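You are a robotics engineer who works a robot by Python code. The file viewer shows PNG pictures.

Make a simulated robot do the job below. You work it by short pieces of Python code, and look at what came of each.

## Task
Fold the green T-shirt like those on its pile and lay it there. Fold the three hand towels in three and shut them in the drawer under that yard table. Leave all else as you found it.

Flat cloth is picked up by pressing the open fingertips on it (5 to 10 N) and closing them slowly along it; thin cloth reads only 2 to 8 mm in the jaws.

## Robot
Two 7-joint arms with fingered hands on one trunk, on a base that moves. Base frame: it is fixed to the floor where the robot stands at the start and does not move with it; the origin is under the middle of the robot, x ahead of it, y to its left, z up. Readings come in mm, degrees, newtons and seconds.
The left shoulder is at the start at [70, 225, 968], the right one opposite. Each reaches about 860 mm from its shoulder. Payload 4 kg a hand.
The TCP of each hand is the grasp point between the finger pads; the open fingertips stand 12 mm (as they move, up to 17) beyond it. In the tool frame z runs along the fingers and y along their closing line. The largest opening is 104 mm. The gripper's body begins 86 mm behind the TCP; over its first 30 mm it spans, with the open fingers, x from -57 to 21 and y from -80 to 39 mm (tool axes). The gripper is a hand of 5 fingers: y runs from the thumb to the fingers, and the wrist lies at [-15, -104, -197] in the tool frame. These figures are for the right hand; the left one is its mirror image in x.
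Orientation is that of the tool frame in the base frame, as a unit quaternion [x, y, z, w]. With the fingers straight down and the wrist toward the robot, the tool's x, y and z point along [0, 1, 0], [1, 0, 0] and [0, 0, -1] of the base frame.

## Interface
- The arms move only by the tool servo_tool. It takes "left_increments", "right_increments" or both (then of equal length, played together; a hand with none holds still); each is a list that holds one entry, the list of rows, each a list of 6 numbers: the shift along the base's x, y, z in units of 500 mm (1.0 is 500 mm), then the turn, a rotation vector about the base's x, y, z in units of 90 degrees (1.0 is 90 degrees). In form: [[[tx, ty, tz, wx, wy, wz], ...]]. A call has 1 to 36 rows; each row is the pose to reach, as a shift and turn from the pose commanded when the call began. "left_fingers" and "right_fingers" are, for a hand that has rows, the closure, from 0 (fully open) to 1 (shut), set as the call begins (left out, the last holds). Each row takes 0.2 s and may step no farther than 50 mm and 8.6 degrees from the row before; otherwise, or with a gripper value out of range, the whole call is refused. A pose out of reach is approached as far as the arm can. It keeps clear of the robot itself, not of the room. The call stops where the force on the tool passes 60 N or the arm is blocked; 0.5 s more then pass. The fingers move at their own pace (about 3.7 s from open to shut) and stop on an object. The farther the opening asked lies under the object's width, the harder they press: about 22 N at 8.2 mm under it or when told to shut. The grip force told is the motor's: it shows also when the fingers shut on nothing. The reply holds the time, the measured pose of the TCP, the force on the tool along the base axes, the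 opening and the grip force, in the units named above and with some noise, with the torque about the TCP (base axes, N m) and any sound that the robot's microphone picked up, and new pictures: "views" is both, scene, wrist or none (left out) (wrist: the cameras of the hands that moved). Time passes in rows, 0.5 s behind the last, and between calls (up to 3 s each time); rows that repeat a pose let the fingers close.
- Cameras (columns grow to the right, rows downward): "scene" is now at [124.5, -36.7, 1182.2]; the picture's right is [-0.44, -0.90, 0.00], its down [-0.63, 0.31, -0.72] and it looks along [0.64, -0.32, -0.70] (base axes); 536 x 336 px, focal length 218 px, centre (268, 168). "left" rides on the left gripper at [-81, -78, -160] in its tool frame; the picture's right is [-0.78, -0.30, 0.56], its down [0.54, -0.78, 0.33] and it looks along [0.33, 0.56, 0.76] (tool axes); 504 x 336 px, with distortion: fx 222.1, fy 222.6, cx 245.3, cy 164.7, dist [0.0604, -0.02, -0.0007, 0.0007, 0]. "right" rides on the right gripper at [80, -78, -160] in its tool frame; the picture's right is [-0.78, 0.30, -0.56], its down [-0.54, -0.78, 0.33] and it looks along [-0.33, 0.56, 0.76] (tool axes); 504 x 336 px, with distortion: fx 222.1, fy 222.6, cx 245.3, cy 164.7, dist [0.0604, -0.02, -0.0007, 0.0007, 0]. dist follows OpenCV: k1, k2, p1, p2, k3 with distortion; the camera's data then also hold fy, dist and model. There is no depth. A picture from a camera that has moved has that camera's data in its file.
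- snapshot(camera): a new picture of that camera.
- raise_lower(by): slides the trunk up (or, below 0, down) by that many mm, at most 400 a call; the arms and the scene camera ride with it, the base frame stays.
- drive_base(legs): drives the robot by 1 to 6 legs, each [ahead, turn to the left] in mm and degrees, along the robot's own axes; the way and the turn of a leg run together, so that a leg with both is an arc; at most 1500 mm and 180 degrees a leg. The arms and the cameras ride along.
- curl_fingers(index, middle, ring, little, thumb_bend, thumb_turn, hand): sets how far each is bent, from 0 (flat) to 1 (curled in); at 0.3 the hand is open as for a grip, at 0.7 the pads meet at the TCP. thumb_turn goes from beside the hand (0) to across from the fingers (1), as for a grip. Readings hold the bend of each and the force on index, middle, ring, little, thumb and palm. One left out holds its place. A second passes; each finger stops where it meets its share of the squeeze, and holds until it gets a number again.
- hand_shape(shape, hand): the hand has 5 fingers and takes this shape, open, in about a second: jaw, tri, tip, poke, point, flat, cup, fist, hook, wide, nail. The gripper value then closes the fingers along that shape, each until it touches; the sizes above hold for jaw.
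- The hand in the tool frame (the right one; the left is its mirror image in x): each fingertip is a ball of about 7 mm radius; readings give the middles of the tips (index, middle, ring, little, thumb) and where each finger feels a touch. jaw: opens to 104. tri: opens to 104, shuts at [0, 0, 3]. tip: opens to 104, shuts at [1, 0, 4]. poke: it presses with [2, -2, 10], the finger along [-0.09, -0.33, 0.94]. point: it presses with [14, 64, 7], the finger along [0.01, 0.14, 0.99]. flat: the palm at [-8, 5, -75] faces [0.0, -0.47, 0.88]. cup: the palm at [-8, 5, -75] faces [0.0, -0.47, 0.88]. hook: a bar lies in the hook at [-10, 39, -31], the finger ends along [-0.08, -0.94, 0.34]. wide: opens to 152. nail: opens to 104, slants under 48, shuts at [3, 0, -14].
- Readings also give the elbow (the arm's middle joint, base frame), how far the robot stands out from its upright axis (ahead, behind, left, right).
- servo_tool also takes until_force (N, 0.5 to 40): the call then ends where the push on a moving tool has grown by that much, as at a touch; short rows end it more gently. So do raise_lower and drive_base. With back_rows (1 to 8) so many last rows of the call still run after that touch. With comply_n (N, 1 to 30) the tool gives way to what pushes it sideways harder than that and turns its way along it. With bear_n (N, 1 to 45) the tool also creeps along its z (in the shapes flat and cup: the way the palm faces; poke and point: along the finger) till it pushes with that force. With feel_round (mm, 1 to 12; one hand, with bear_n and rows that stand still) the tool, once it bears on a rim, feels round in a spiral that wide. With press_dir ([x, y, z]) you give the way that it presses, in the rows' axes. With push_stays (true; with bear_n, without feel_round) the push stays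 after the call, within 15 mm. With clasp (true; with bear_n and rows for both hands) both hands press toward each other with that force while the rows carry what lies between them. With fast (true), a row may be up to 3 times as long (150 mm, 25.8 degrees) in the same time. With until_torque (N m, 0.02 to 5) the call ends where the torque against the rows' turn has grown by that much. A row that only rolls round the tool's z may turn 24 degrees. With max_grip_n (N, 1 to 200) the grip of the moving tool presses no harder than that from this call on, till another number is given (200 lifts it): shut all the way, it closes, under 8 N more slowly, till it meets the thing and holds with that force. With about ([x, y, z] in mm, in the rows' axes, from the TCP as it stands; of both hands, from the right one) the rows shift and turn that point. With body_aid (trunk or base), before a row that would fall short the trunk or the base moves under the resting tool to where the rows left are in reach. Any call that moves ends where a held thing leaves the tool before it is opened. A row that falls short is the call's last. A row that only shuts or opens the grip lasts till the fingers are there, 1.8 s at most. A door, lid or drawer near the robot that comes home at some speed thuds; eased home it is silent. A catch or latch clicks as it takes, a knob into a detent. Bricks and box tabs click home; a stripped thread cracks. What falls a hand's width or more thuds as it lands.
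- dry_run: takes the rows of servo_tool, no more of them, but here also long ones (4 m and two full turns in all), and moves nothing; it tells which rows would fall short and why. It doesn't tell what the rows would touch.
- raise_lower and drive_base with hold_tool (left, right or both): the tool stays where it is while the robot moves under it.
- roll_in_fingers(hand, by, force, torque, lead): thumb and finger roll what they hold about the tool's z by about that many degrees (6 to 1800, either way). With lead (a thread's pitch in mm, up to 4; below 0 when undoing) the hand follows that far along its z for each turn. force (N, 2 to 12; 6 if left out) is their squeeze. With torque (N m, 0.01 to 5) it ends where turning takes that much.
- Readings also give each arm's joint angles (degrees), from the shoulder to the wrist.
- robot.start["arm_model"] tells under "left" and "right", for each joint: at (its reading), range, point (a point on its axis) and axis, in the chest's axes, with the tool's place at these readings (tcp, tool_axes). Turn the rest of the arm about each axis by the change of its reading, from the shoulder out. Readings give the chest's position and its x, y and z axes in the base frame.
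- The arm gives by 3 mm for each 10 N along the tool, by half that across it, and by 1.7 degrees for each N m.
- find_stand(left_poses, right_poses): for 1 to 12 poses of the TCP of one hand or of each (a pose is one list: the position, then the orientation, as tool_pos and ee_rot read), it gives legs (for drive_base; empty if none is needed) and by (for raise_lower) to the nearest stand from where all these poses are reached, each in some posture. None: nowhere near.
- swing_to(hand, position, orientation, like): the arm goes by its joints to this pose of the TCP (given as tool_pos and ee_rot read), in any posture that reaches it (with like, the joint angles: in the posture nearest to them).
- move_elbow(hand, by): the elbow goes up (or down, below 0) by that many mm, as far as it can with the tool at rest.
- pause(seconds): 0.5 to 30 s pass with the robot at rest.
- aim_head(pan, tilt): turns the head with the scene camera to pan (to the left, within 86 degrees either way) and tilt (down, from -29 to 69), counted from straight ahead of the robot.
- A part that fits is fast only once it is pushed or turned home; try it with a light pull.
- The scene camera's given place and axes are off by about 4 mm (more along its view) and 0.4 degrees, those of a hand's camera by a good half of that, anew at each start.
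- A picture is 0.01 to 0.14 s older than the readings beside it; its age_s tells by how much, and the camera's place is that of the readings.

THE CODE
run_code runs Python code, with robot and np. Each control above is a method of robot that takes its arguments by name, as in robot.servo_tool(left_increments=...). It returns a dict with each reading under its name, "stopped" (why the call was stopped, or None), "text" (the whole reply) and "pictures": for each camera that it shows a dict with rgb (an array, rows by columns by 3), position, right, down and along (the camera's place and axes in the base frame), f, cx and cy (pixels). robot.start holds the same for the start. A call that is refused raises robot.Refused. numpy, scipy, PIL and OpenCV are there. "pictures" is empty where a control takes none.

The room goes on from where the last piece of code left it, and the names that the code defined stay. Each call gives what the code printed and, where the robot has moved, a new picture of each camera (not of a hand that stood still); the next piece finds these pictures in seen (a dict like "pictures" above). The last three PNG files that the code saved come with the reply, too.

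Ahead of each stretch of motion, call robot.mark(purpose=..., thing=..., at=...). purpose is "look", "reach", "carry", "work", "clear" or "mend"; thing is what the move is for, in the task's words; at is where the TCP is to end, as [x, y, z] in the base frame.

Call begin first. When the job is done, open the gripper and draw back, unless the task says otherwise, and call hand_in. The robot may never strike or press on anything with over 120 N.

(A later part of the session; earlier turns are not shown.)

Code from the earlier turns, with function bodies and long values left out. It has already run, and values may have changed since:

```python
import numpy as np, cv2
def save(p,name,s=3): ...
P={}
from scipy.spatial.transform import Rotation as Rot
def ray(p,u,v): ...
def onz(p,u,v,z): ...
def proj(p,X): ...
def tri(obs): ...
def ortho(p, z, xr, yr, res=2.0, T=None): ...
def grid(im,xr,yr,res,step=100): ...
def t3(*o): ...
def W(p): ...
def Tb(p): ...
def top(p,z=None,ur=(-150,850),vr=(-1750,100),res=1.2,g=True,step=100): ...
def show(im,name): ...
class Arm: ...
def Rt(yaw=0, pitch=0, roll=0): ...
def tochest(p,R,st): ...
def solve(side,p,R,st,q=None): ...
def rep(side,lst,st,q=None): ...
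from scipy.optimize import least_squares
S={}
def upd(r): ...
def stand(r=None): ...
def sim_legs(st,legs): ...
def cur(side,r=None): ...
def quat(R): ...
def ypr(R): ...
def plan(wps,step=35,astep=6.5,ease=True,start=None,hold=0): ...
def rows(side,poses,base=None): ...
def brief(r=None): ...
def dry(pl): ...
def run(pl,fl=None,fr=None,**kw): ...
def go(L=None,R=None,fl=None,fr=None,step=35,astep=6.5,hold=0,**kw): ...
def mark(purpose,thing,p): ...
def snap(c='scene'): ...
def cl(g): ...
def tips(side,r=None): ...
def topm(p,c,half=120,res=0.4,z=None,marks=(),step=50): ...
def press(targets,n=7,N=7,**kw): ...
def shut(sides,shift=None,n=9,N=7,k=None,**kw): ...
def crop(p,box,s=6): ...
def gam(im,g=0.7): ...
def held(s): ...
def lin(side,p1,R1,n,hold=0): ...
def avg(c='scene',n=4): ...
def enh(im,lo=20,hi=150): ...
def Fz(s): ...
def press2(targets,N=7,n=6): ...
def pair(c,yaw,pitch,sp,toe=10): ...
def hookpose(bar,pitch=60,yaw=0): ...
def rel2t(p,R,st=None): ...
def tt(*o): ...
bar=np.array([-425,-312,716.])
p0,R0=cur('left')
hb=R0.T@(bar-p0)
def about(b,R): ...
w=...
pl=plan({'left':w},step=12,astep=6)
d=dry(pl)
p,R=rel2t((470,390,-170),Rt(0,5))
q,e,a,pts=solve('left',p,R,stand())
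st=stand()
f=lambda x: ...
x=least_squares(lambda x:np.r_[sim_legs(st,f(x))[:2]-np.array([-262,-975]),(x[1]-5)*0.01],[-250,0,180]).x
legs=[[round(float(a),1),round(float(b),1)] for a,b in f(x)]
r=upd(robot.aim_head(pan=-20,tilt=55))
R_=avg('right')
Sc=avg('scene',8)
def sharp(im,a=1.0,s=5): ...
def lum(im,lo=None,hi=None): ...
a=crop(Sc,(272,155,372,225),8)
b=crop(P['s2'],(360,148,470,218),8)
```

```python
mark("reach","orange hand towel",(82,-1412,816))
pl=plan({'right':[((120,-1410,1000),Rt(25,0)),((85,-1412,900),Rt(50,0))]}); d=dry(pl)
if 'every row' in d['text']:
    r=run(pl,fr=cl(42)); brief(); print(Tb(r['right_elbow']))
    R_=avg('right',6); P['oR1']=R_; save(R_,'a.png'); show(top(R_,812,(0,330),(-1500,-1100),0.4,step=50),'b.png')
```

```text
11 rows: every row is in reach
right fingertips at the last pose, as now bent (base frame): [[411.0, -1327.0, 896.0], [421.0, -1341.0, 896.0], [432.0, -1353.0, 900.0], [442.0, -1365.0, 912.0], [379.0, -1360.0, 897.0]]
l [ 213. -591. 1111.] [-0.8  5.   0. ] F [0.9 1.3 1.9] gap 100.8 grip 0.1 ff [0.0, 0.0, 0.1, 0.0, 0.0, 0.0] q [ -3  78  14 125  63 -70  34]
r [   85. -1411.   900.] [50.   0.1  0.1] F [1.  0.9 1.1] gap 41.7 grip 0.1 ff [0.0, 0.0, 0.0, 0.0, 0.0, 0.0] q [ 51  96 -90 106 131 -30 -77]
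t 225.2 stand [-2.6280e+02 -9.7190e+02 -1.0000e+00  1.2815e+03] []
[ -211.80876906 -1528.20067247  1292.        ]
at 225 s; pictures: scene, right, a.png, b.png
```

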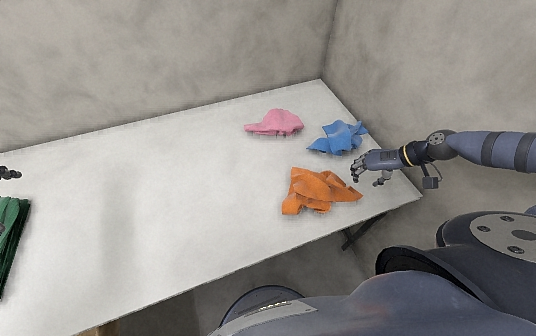

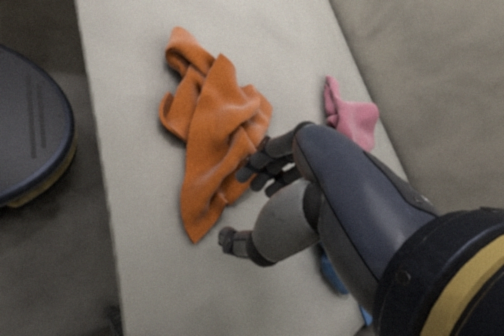

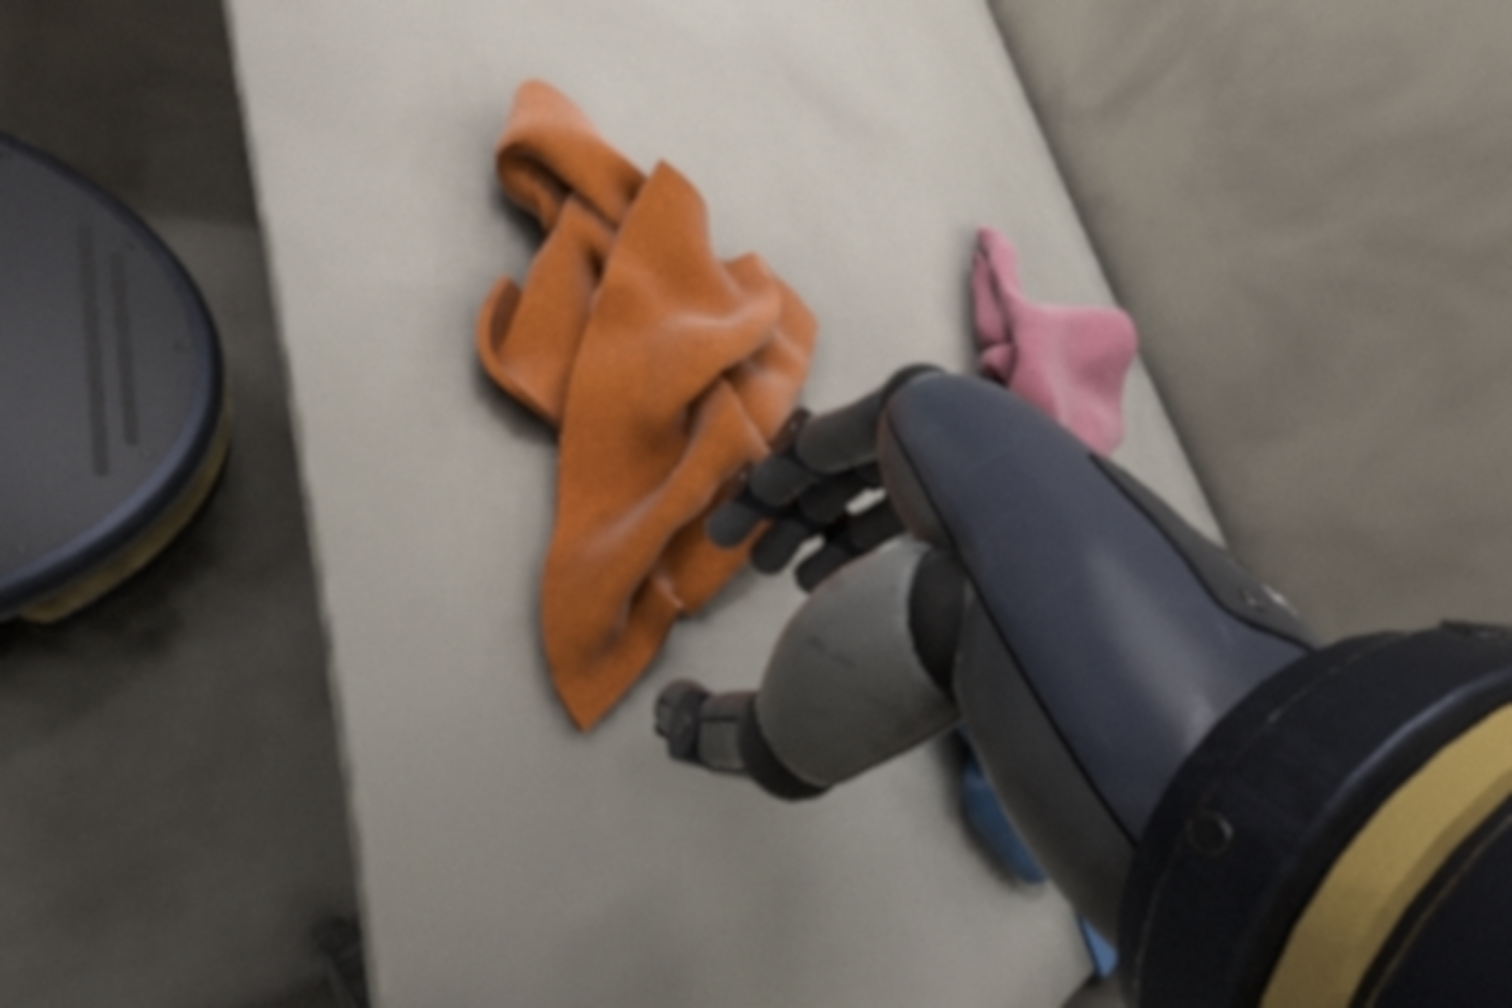

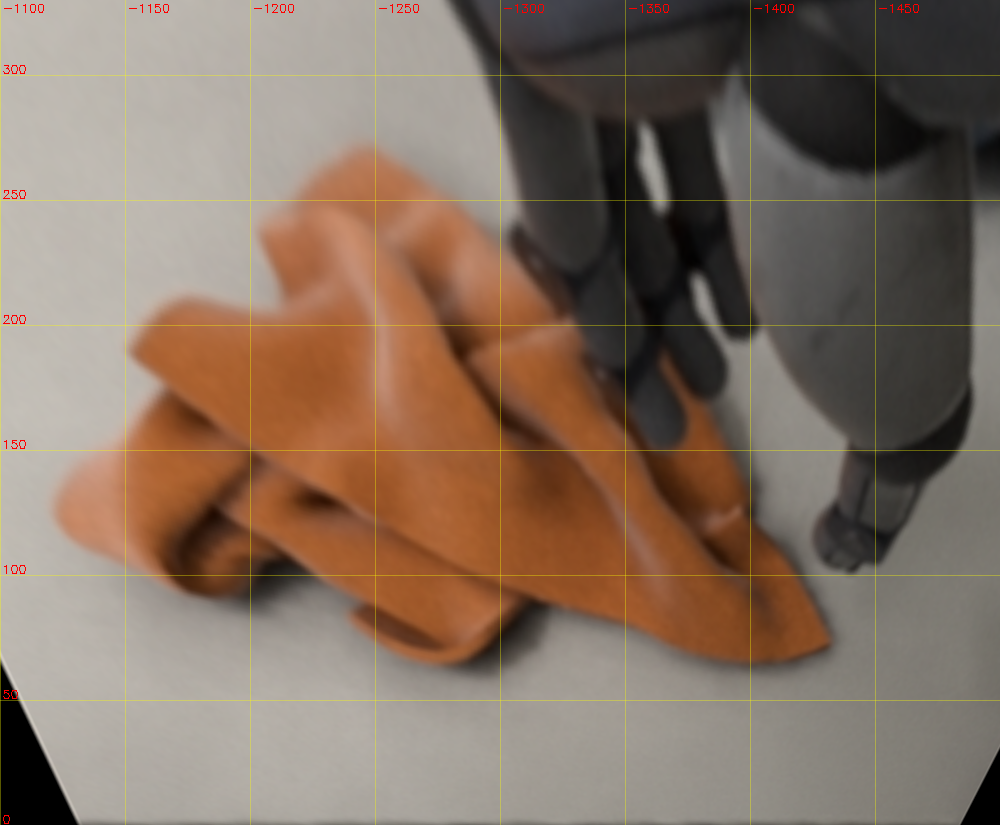

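```python
def T3(*o):
    X,e=tri(o); return Tb(X).round(1),e
def cp(box,s,u,v): return box[0]+(u+0.5)/s-0.5, box[1]+(v+0.5)/s-0.5
print('A',T3((P['t0'],*cp((272,155),8,731,324)),(P['oR1'],585/3-.33,731/3-.33),(P['s2'],*cp((360,148),8,1620-800,484))))
print('B?',T3((P['t0'],*cp((272,155),8,170,240)),(P['oR1'],662/3-.33,159/3-.33),(P['s2'],*cp((360,148),8,1008-800,200))))
mark("reach","orange hand towel",(170,-1210,860))
pl=plan({'left':[((170,-850,1020),Rt(-40,8)),((150,-1080,930),Rt(-75,12))]},step=42); d=dry(pl)
if 'every row' in d['text']:
    r=run(pl,fl=cl(42)); brief()
    L=avg('left',6); P['oL1']=L; save(L,'a.png')
```

```text
A (array([   72.7, -1432.6,   807.2]), [[-0.3, -0.0], [-2.3, 0.8], [0.2, -0.7]])
B? (array([  164.3, -1197.8,   857. ]), [[-1.4, 2.6], [8.1, 0.8], [1.6, 1.4]])
15 rows: every row is in reach
left fingertips at the last pose, as now bent (base frame): [[528.0, -1091.0, 938.0], [545.0, -1093.0, 939.0], [562.0, -1092.0, 943.0], [576.0, -1085.0, 961.0], [528.0, -977.0, 916.0]]
l [  150. -1080.   930.] [-75.3  11.7  -0. ] F [0.8 1.4 1.9] gap 42.3 grip 0.0 ff [0.0, 0.0, 0.1, 0.0, 0.0, 0.1] q [ 35  18 -60 108  47 -59  -8]
r [   85. -1412.   900.] [49.8  0.1  0.1] F [1.  1.  1.1] gap 41.7 grip 0.0 ff [0.0, 0.0, 0.0, 0.0, 0.0, 0.1] q [ 50  96 -89 106 131 -30 -77]
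t 228.6 stand [-2.6280e+02 -9.7190e+02 -1.0000e+00  1.2814e+03] []
at 229 s; pictures: scene, left, a.png
```

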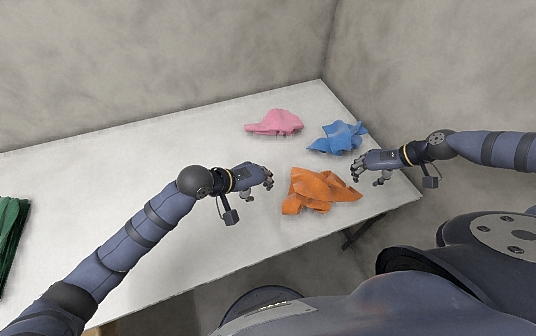

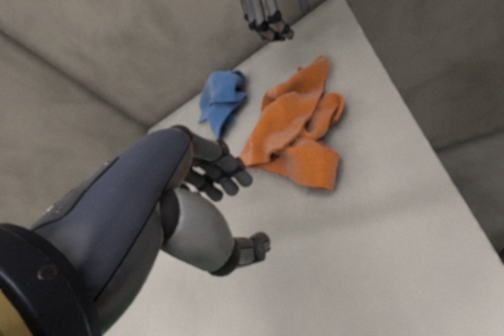

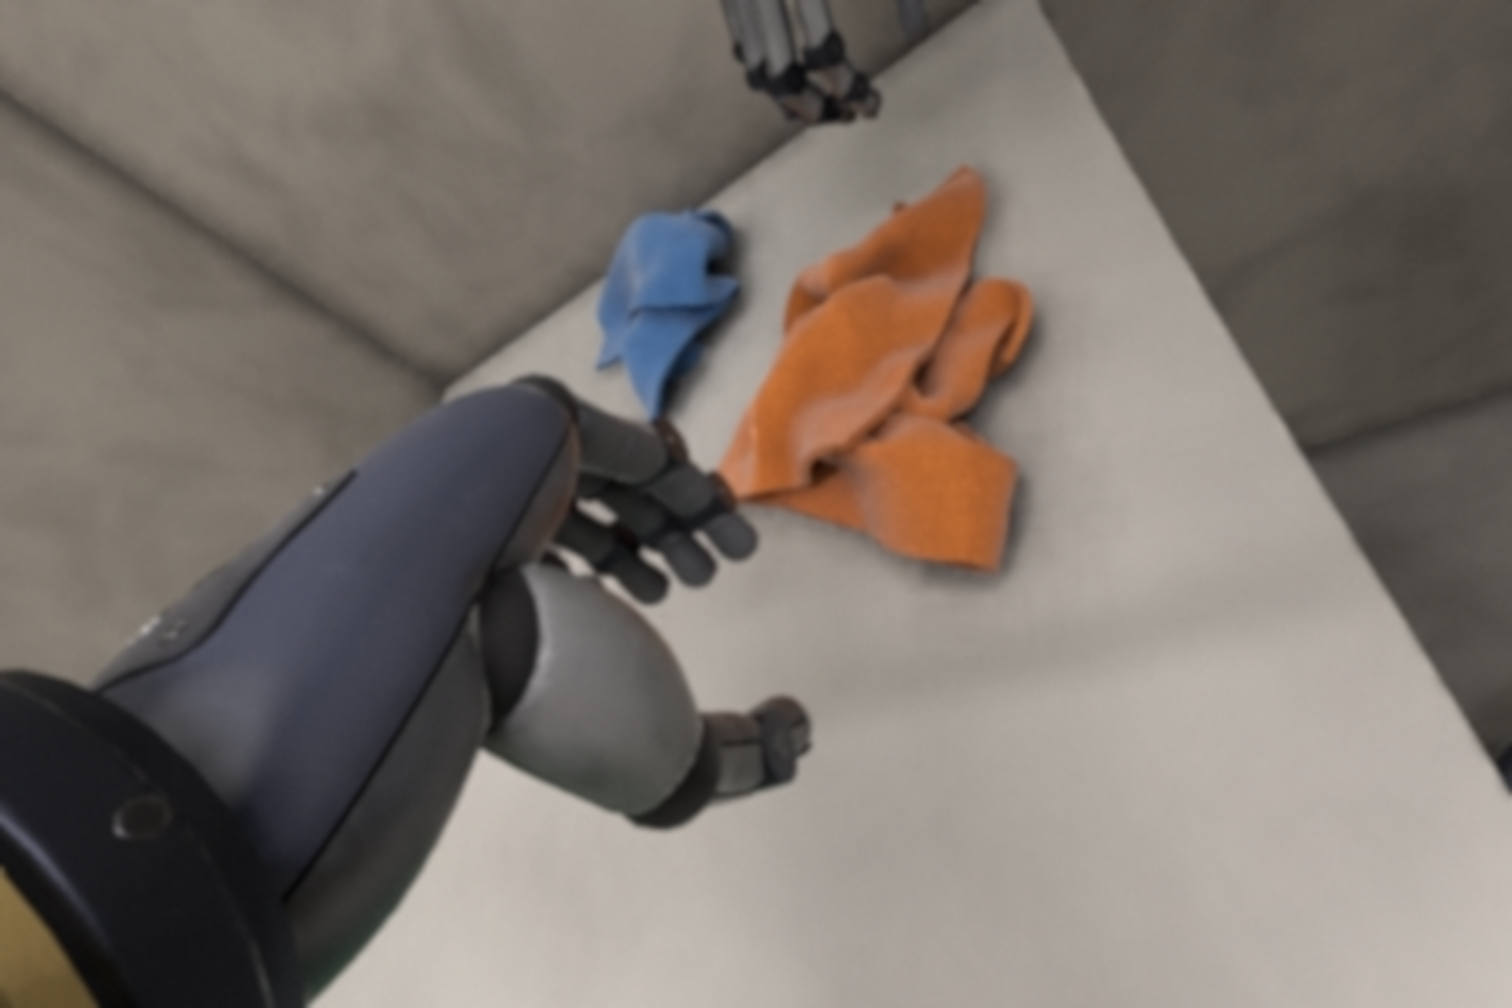

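```python
mark("reach","orange hand towel",(84,-1407,814))
RA=Rt(62,0)
r=go(R=[((83,-1408,830),RA)],fr=cl(32),step=25)
r=press2({'right':((83,-1408,814),RA)},N=7); brief()
r=shut(['right'],{'right':(3,6,0)},n=8,k=5); brief(); print(held('right'))
R_=avg('right',2); show(gam(crop(R_,(150,120,300,280),5)),'a.png')
```

```text
l [  150. -1079.   930.] [-75.2  11.8  -0. ] F [0.6 1.4 2. ] gap 42.3 grip 0.0 ff [0.1, 0.0, 0.0, 0.0, 0.0, 0.0] q [ 35  18 -60 108  47 -59  -8]
r [   84. -1407.   815.] [61.9  0.2 -0.3] F [ 0.8 -1.2  6.9] gap 30.6 grip 0.0 ff [0.1, 0.0, 0.1, 0.0, 0.1, 0.0] q [  45   84  -93   92  143  -32 -102]
t 232.9 stand [-2.6280e+02 -9.7190e+02 -1.0000e+00  1.2815e+03] []
l [  150. -1080.   930.] [-75.2  11.7  -0. ] F [0.7 1.4 1.9] gap 42.3 grip 0.0 ff [0.0, 0.0, 0.0, 0.0, 0.0, 0.0] q [ 35  18 -60 108  47 -59  -8]
r [   86. -1402.   814.] [61.8 -0.  -0.3] F [-0.  -1.2  6.3] gap 0.0 grip 21.8 ff [0.1, 0.0, 0.0, 0.0, 0.1, 0.1] q [  45   84  -93   92  142  -32 -100]
t 234.9 stand [-2.6280e+02 -9.7190e+02 -1.0000e+00  1.2814e+03] []
{'thumb': [-2.4, 0.1, 2.1], 'index': [5.5, 1.9, 3.6], 'middle': [-10.4, 2.3, 2.8], 'gap': 0.0}
at 235 s; pictures: scene, right, a.png
```

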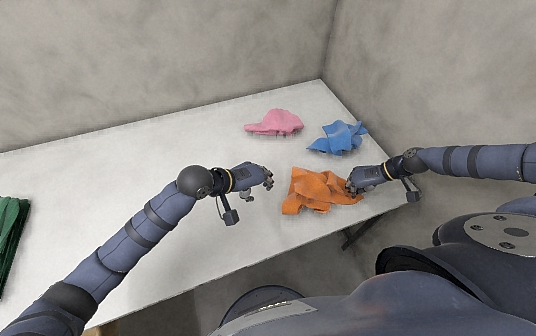

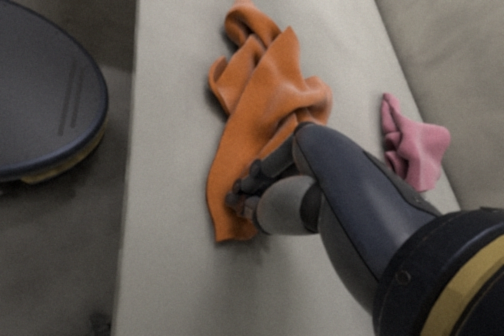

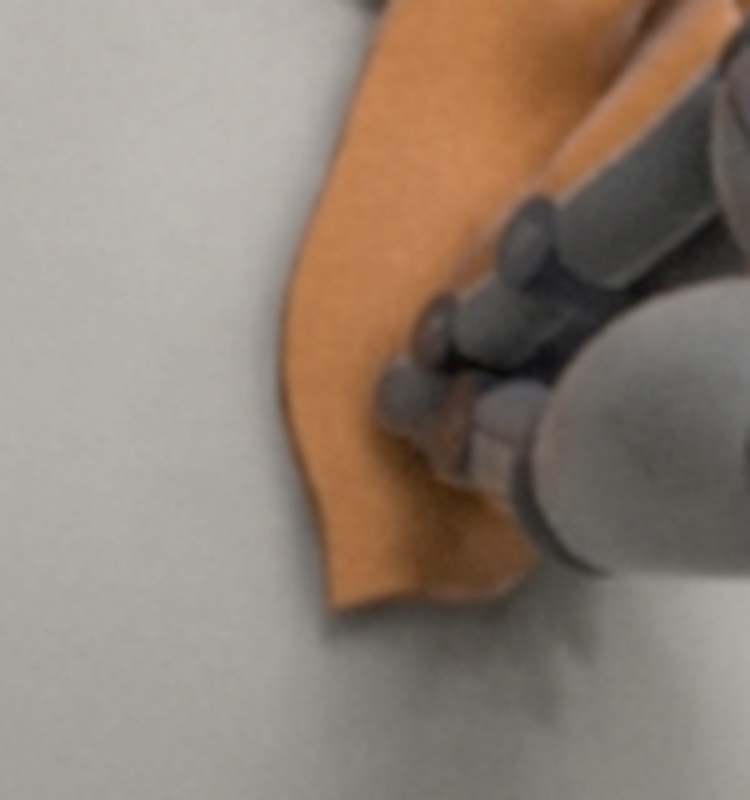

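```python
mark("mend","orange hand towel",(84,-1407,814))
p0,_=cur('right')
r=run({'right':[(p0+[0,0,z],Rt(62,1.5*min(i+1,2))) for i,z in enumerate((8,16,22,22,22,22,22))]},fr=cl(48)); brief(); print(r['right_fingertips'])
R_=avg('right',4); Sc=avg('scene',4)
show(np.hstack([topm(p,cur('right')[0],100,0.3,z=806,marks=tips('right')) for p in (R_,Sc)]),'a.png'); save(R_,'b.png')
```

```text
l [  150. -1080.   930.] [-75.2  11.7  -0. ] F [0.7 1.4 1.9] gap 42.3 grip 0.0 ff [0.0, 0.1, 0.1, 0.1, 0.2, 0.0] q [ 35  18 -60 108  47 -59  -8]
r [   86. -1402.   835.] [61.8  2.7  0. ] F [ 0.7 -0.2 -0.1] gap 47.4 grip 0.1 ff [0.0, 0.0, 0.0, 0.0, 0.0, 0.0] q [  45   86  -91   94  145  -34 -103]
t 236.7 stand [-2.6270e+02 -9.7200e+02 -1.0000e+00  1.2814e+03] []
[[6.2, 30.5, 4.0], [-10.4, 31.0, 3.8], [-27.2, 31.0, -0.3], [-43.2, 33.6, -13.1], [0.6, -31.8, 3.8]]
at 237 s; pictures: scene, right, a.png, b.png
```

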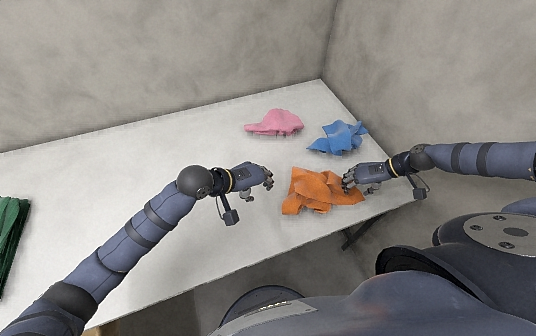

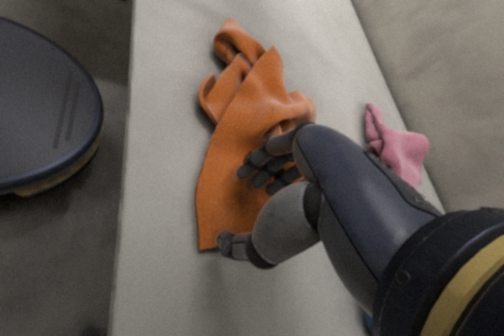

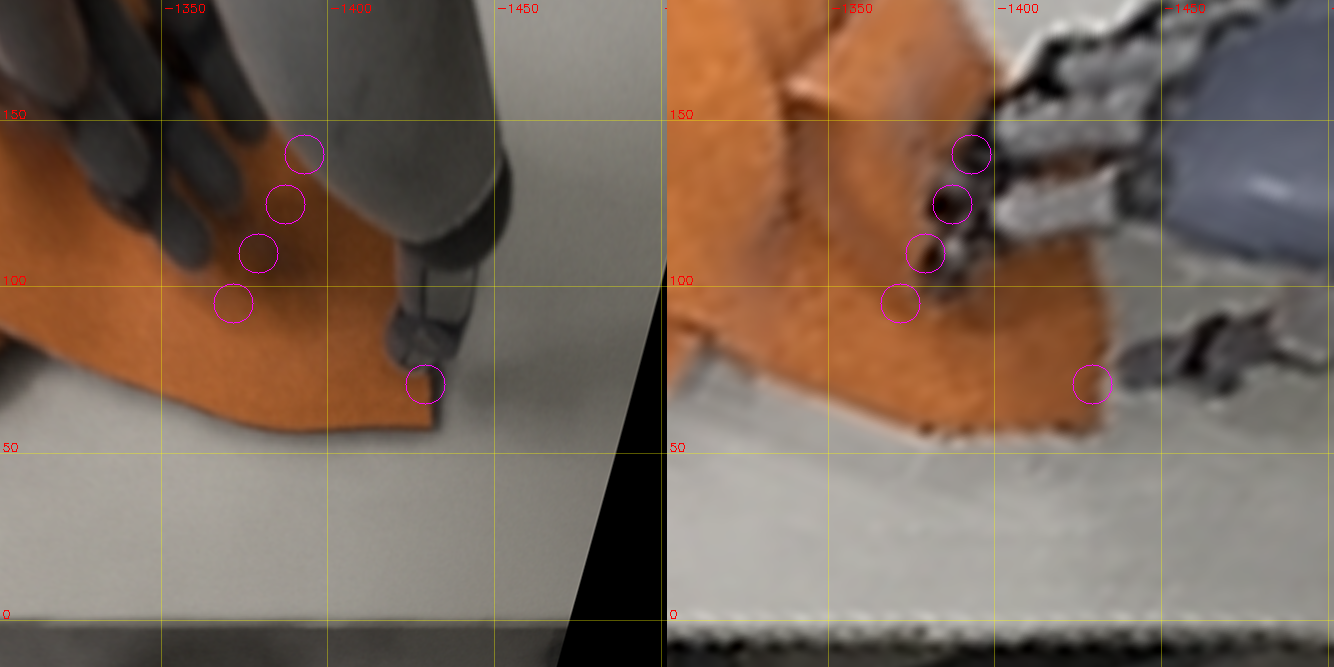

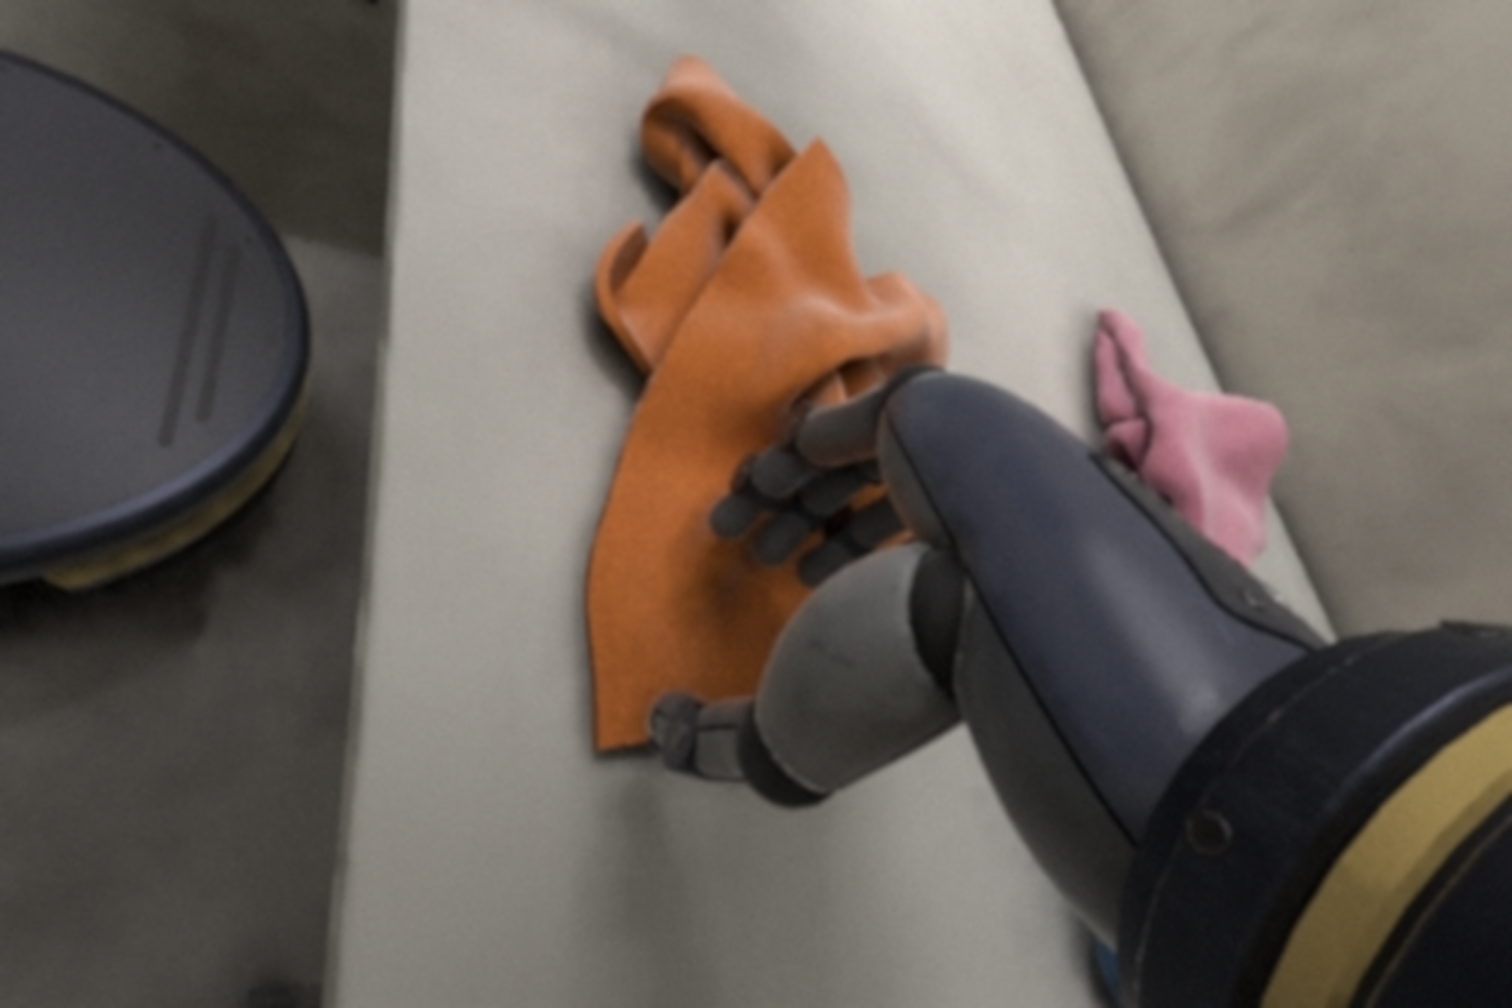

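```python
RA=Rt(62,2.5)
r=press2({'right':((85,-1392,814),RA)},N=9,n=7); brief(); print(tips('right').round(1), S['right_torque'])
r=shut(['right'],{'right':(2,4,0)},n=11,k=7,N=9); brief(); print(held('right'))
R_=avg('right',2); show(gam(crop(R_,(150,120,300,280),5)),'a.png')
```

```text
l [  149. -1079.   930.] [-75.2  11.9   0.1] F [1.8 2.6 2.3] gap 42.3 grip 0.1 ff [0.0, 0.0, 0.1, 0.1, 0.1, 0.1] q [ 35  18 -60 108  47 -58  -8]
r [   86. -1392.   815.] [62.2  2.2 -0. ] F [0.9 1.4 9. ] gap 47.4 grip 0.0 ff [0.0, 0.0, 0.0, 0.1, 0.0, 0.0] q [  43   83  -91   92  146  -32 -104]
t 238.4 stand [-2.6270e+02 -9.7200e+02 -1.0000e+00  1.2814e+03] []
[[   94.4 -1362.1   812.4]
 [  109.4 -1369.4   812.6]
 [  124.1 -1377.4   816.7]
 [  139.3 -1383.    829.6]
 [   70.5 -1419.8   811.1]] [-0.44, 0.36, 0.17]
l [  150. -1079.   930.] [-75.2  11.9   0.1] F [1.8 2.4 2.4] gap 42.3 grip 0.0 ff [0.1, 0.1, 0.0, 0.1, 0.0, 0.1] q [ 35  18 -60 108  47 -58  -8]
r [   87. -1389.   815.] [62.2  2.6 -0.1] F [-0.6 -0.6 10.2] gap 0.0 grip 22.3 ff [0.1, 0.0, 0.1, 0.0, 0.1, 0.0] q [  43   83  -91   92  146  -32 -104]
t 242.9 stand [-2.6270e+02 -9.7200e+02 -1.0000e+00  1.2814e+03] []
{'thumb': [-1.2, -11.3, 4.0], 'index': [6.5, 4.5, 5.3], 'middle': [-11.7, 4.0, 3.3], 'gap': 0.0}
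at 243 s; pictures: scene, right, a.png
```

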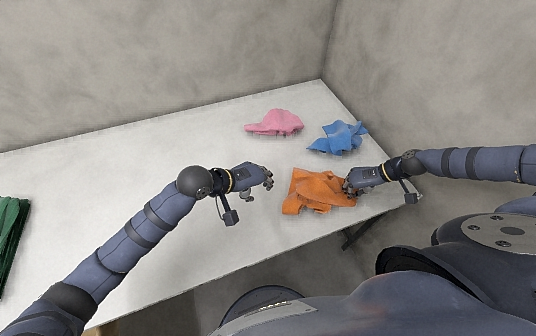

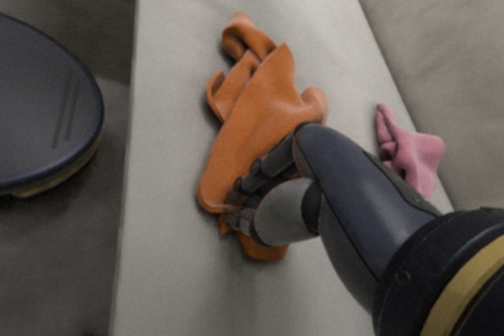

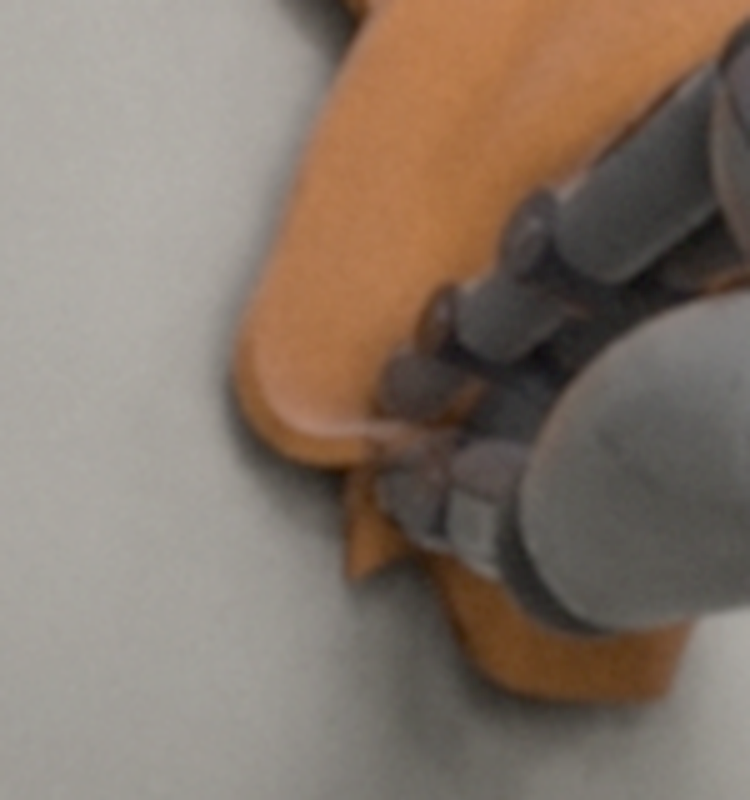

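```python
mark("carry","orange hand towel",(290,-1030,1335))
Lw=[((160,-960,980),Rt(-72,25)),((185,-820,1030),Rt(-70,42)),((200,-760,1050),Rt(-68,50))]
Rw=[((120,-1350,960),Rt(60,5)),((230,-1190,1200),Rt(52,20)),((290,-1030,1335),Rt(45,35))]
pl=plan({'left':Lw,'right':Rw},step=36); d=dry(pl)
if 'every row' in d['text']:
    r=run(pl); 
    r=upd(robot.aim_head(pan=0,tilt=45)); brief(); print(held('right'))
    Sc=avg(); L=avg('left'); save(Sc,'a.png'); save(L,'b.png')
```

```text
21 rows: every row is in reach
left fingertips at the last pose, as now bent (base frame): [[646.0, -755.0, 1068.0], [663.0, -753.0, 1069.0], [679.0, -748.0, 1071.0], [691.0, -737.0, 1081.0], [645.0, -718.0, 1026.0]]
right fingertips at the last pose, as now bent (base frame): [[681.0, -1005.0, 1331.0], [689.0, -1021.0, 1331.0], [693.0, -1038.0, 1332.0], [696.0, -1055.0, 1344.0], [673.0, -1019.0, 1323.0]]
l [ 201. -761. 1050.] [-67.7  50.1  -0.5] F [0.3 0.1 0.3] gap 42.3 grip 0.0 ff [0.0, 0.1, 0.0, 0.0, 0.0, 0.1] q [ -1  54  -5 105 137 -52 -83]
r [  290. -1029.  1332.] [45.1 35.2  0.2] F [0.8 0.8 0. ] gap 0.0 grip 21.9 ff [0.1, 0.0, 0.0, 0.0, 0.1, 0.0] q [ 91  47 -63 113  73 -49  28]
t 249.3 stand [-2.6270e+02 -9.7200e+02 -1.0000e+00  1.2817e+03] []
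{'thumb': [-1.2, -10.7, 3.4], 'index': [6.5, 4.5, 5.3], 'middle': [-11.6, 3.9, 4.5], 'gap': 0.0}
at 256 s; pictures: scene, right, left, a.png, b.png
```

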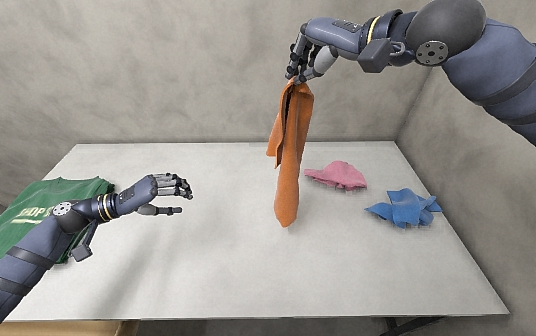

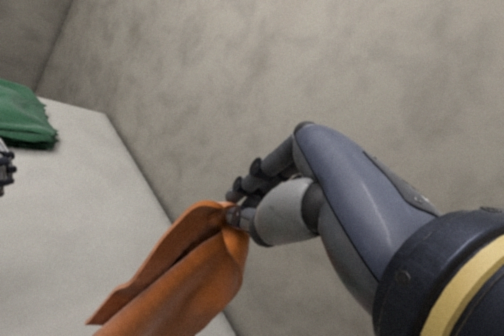

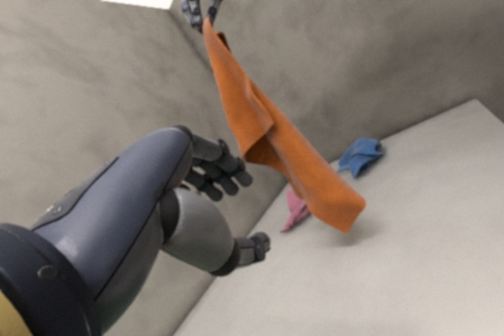

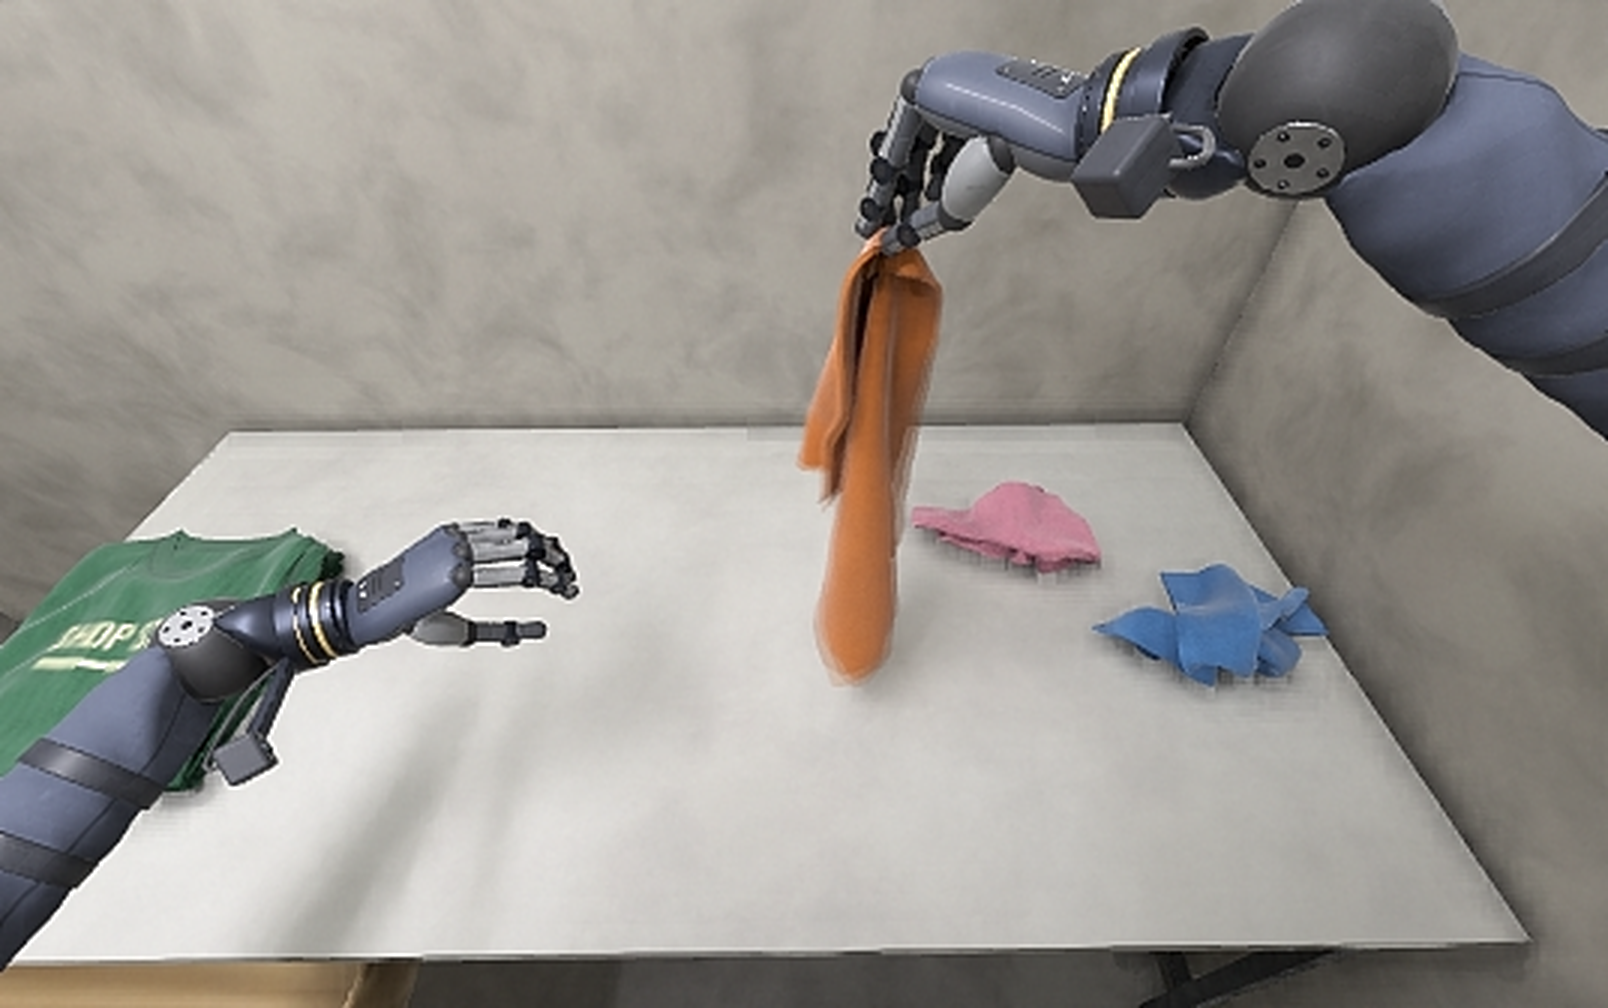

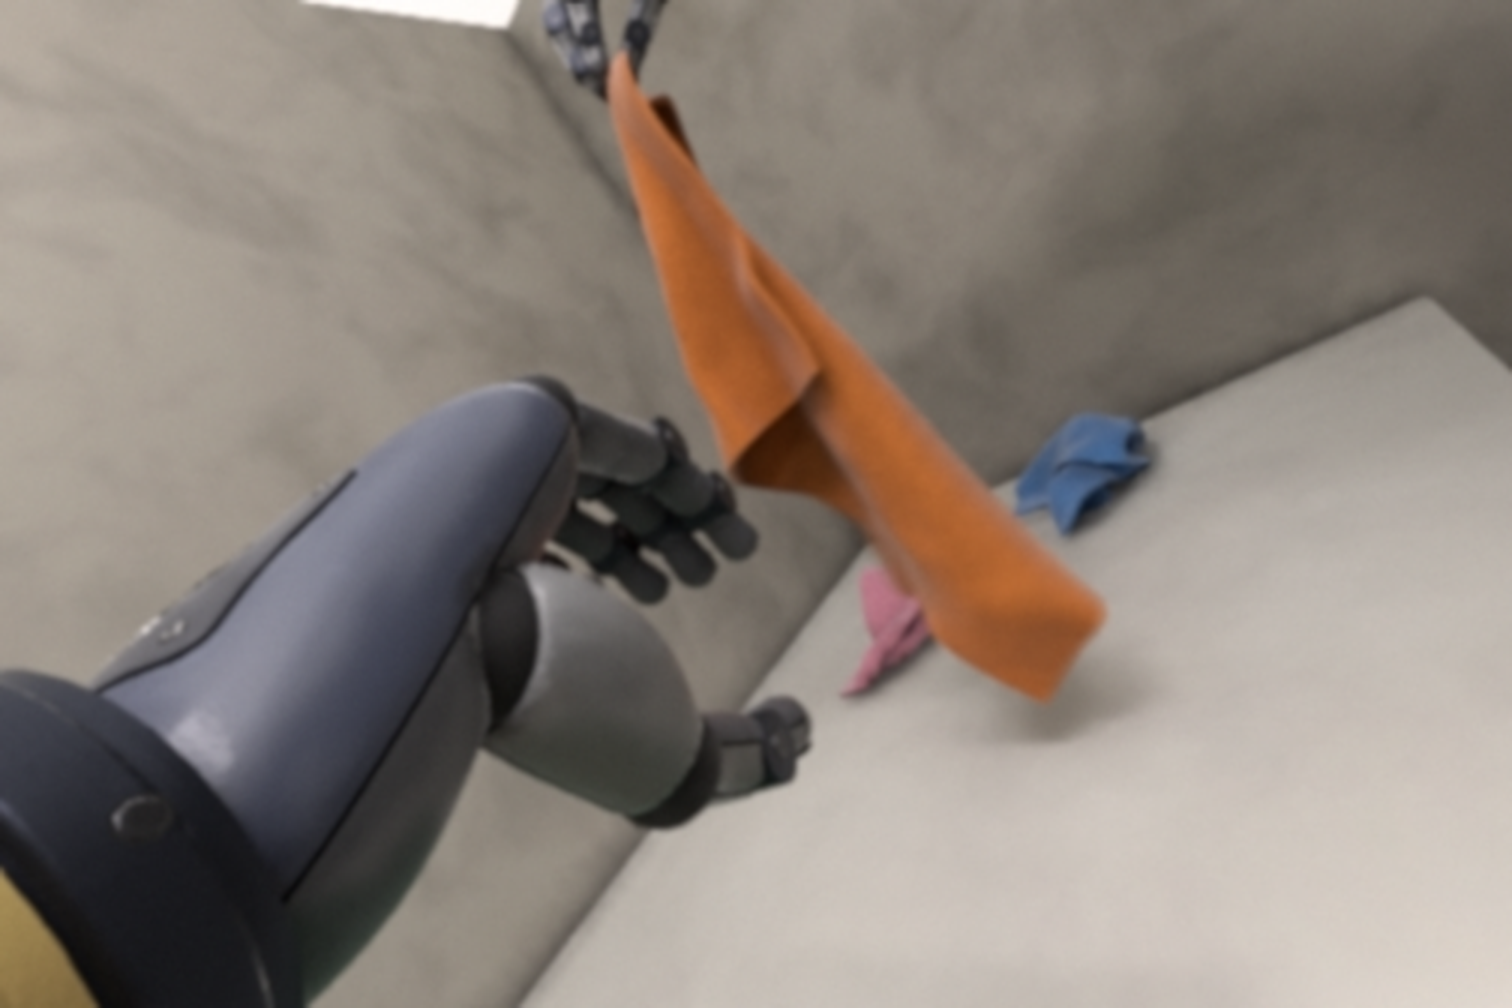

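```python
Sc=avg('scene',3); L=avg('left',3); R_=avg('right',3)
def zoomgrid(p,box,s=6,step=10):
    im=crop(p,box,s).copy()
    for x in range(int(np.ceil(box[0]/step)*step),box[2],step):
        c=int((x-box[0]+0.5)*s); cv2.line(im,(c,0),(c,6),(255,255,0),1); 
        if x%20==0: cv2.putText(im,str(x),(c-10,18),0,0.4,(255,255,0),1)
    for y in range(int(np.ceil(box[1]/step)*step),box[3],step):
        c=int((y-box[1]+0.5)*s); cv2.line(im,(0,c),(6,c),(255,255,0),1)
        if y%20==0: cv2.putText(im,str(y),(8,c+4),0,0.4,(255,255,0),1)
    return im
def hcat(*ims):
    h=max(i.shape[0] for i in ims); return np.hstack([np.pad(i,((0,h-i.shape[0]),(0,0),(0,0))) for i in ims])
B1=(250,70,330,235);B2=(195,60,305,200);B3=(70,195,260,336)
show(hcat(zoomgrid(Sc,B1),zoomgrid(L,B2)),'a.png'); show(zoomgrid(R_,B3),'b.png')
```

```text
at 258 s; pictures: a.png, b.png
```

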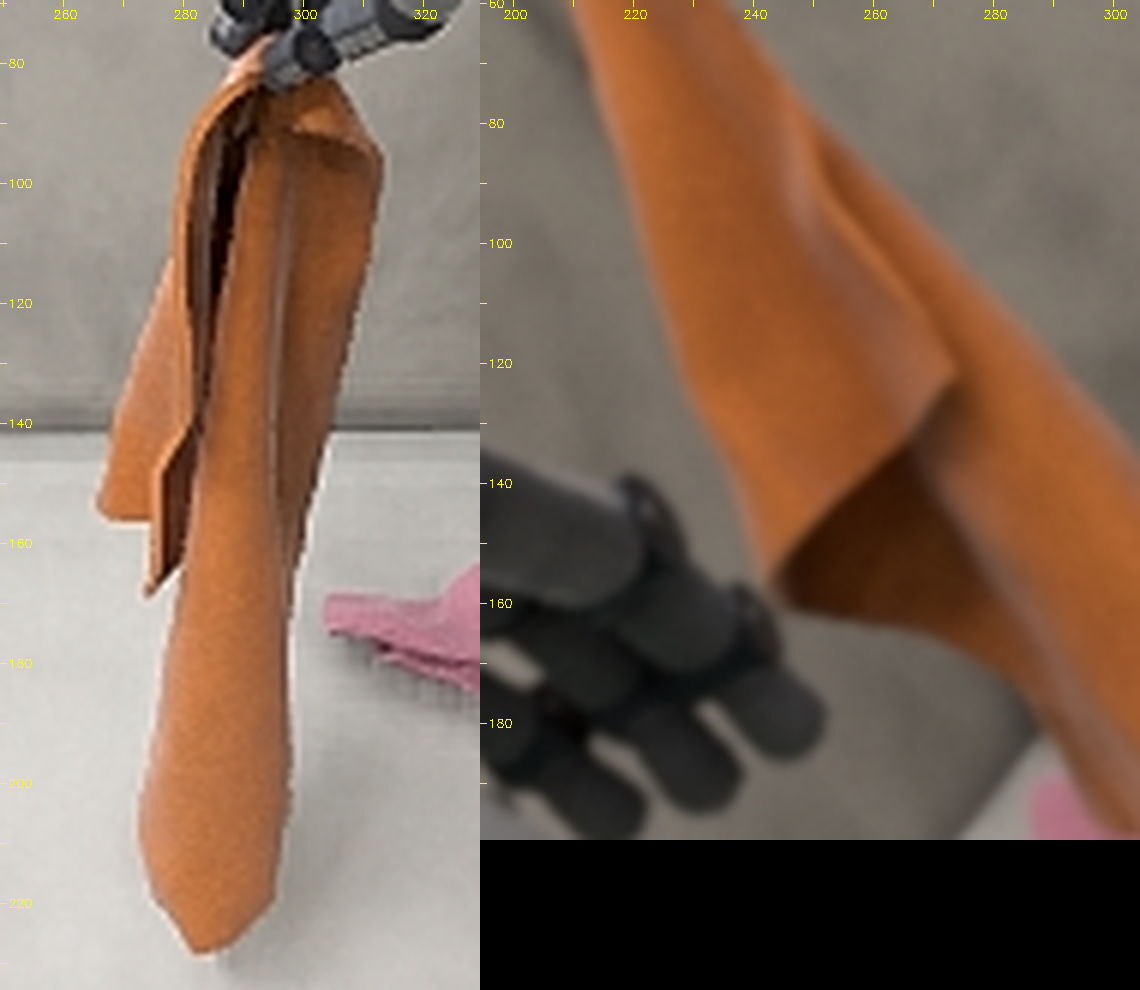

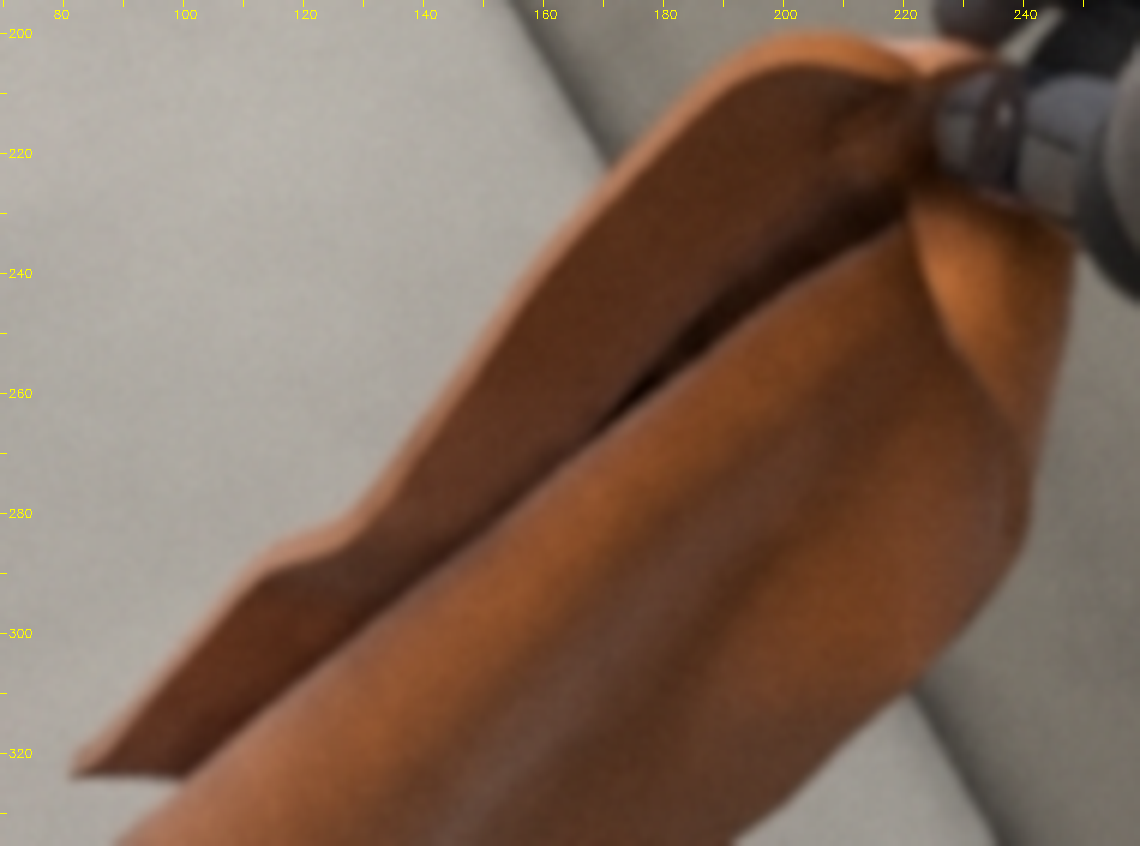

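```python
print('B',T3((Sc,273.7,168.5),(L,273.5,122.5),(R_,81.5,323)))
print('fold',T3((Sc,266,155),(L,243.5,158)))
print('edge kink',T3((Sc,276,147),(L,258,100),(R_,112,288)))
print('bottom',T3((Sc,283,228),(L,348,233)))
print(cur('right')[0])
```

```text
B (array([ 266.7, -992.8, 1098.3]), [[-0.8, -0.3], [0.1, -0.2], [-0.1, 2.3]])
fold (array([ 353.5, -973.2, 1072.8]), [[-0.8, -1.5], [2.5, 0.2]])
edge kink (array([ 274. , -995.8, 1155.1]), [[-1.6, 2.4], [-4.3, -1.7], [1.1, 7.5]])
bottom (array([  276.5, -1029.4,   816. ]), [[-1.1, -5.3], [10.3, 0.9]])
[  289.7704298  -1028.58056953  1332.2       ]
at 258 s; pictures: none, as the robot has not moved
```

```python
def Rside(az,el=0,roll=0):
    # left hand, fingers along azimuth az (el up), closing line horizontal, index on top
    a=np.radians(az);e=np.radians(el)
    z=np.array([np.cos(a)*np.cos(e),np.sin(a)*np.cos(e),np.sin(e)]); y=np.array([-np.sin(a),np.cos(a),0]); x=np.cross(y,z)
    return np.array([x,y,z]).T@Rot.from_euler('z',roll,degrees=True).as_matrix()
st=stand(); qL=np.radians(S['left_joint angles']); qR=np.radians(S['right_joint angles'])
for az,yawR in [(-30,2),(-45,-13),(-60,-28)]:
    print(az)
    rep('left',[('B',(350,-915,1110),Rside(az,0)),('B-20',(350,-915,1110),Rside(az,-20))],st,qL)
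    rep('right',[('A',(330,-960,1340),Rt(yawR,35))],st,qR)
```

```text
-30
  l B            err    0   0 q [ 14   6 -34 110 128  53 -36] elbow [ 166  246 -316] reach 399
  l B-20         err    0   0 q [ 16  -5 -26 115 143  68 -72] elbow [ 179  186 -309] reach 379
  r A            err    0   0 q [114  19 -88 104  43 -85  85] elbow [ 360 -311  133] reach 424
-45
  l B            err    0   0 q [ 30  31 -52 113 144  53 -18] elbow [ 225  381 -247] reach 388
  l B-20         err   12   4 q [ 16   0 -19 118 163  61 -87] elbow [ 178  219 -312] reach 366
  r A            err    0   0 q [ 128    8 -103   97   55  -90  100] elbow [ 331 -253  200] reach 454
-60
  l B            err    0   0 q [ 63  47 -92 110 142  46  18] elbow [ 285  451 -109] reach 399
  l B-20         err   13   4 q [ 114   30 -144  115  163   53   33] elbow [343 380 103] reach 376
  r A            err    0   0 q [ 135   -3 -113   86   69  -95  108] elbow [ 308 -187  227] reach 495
at 258 s; pictures: none, as the robot has not moved
```

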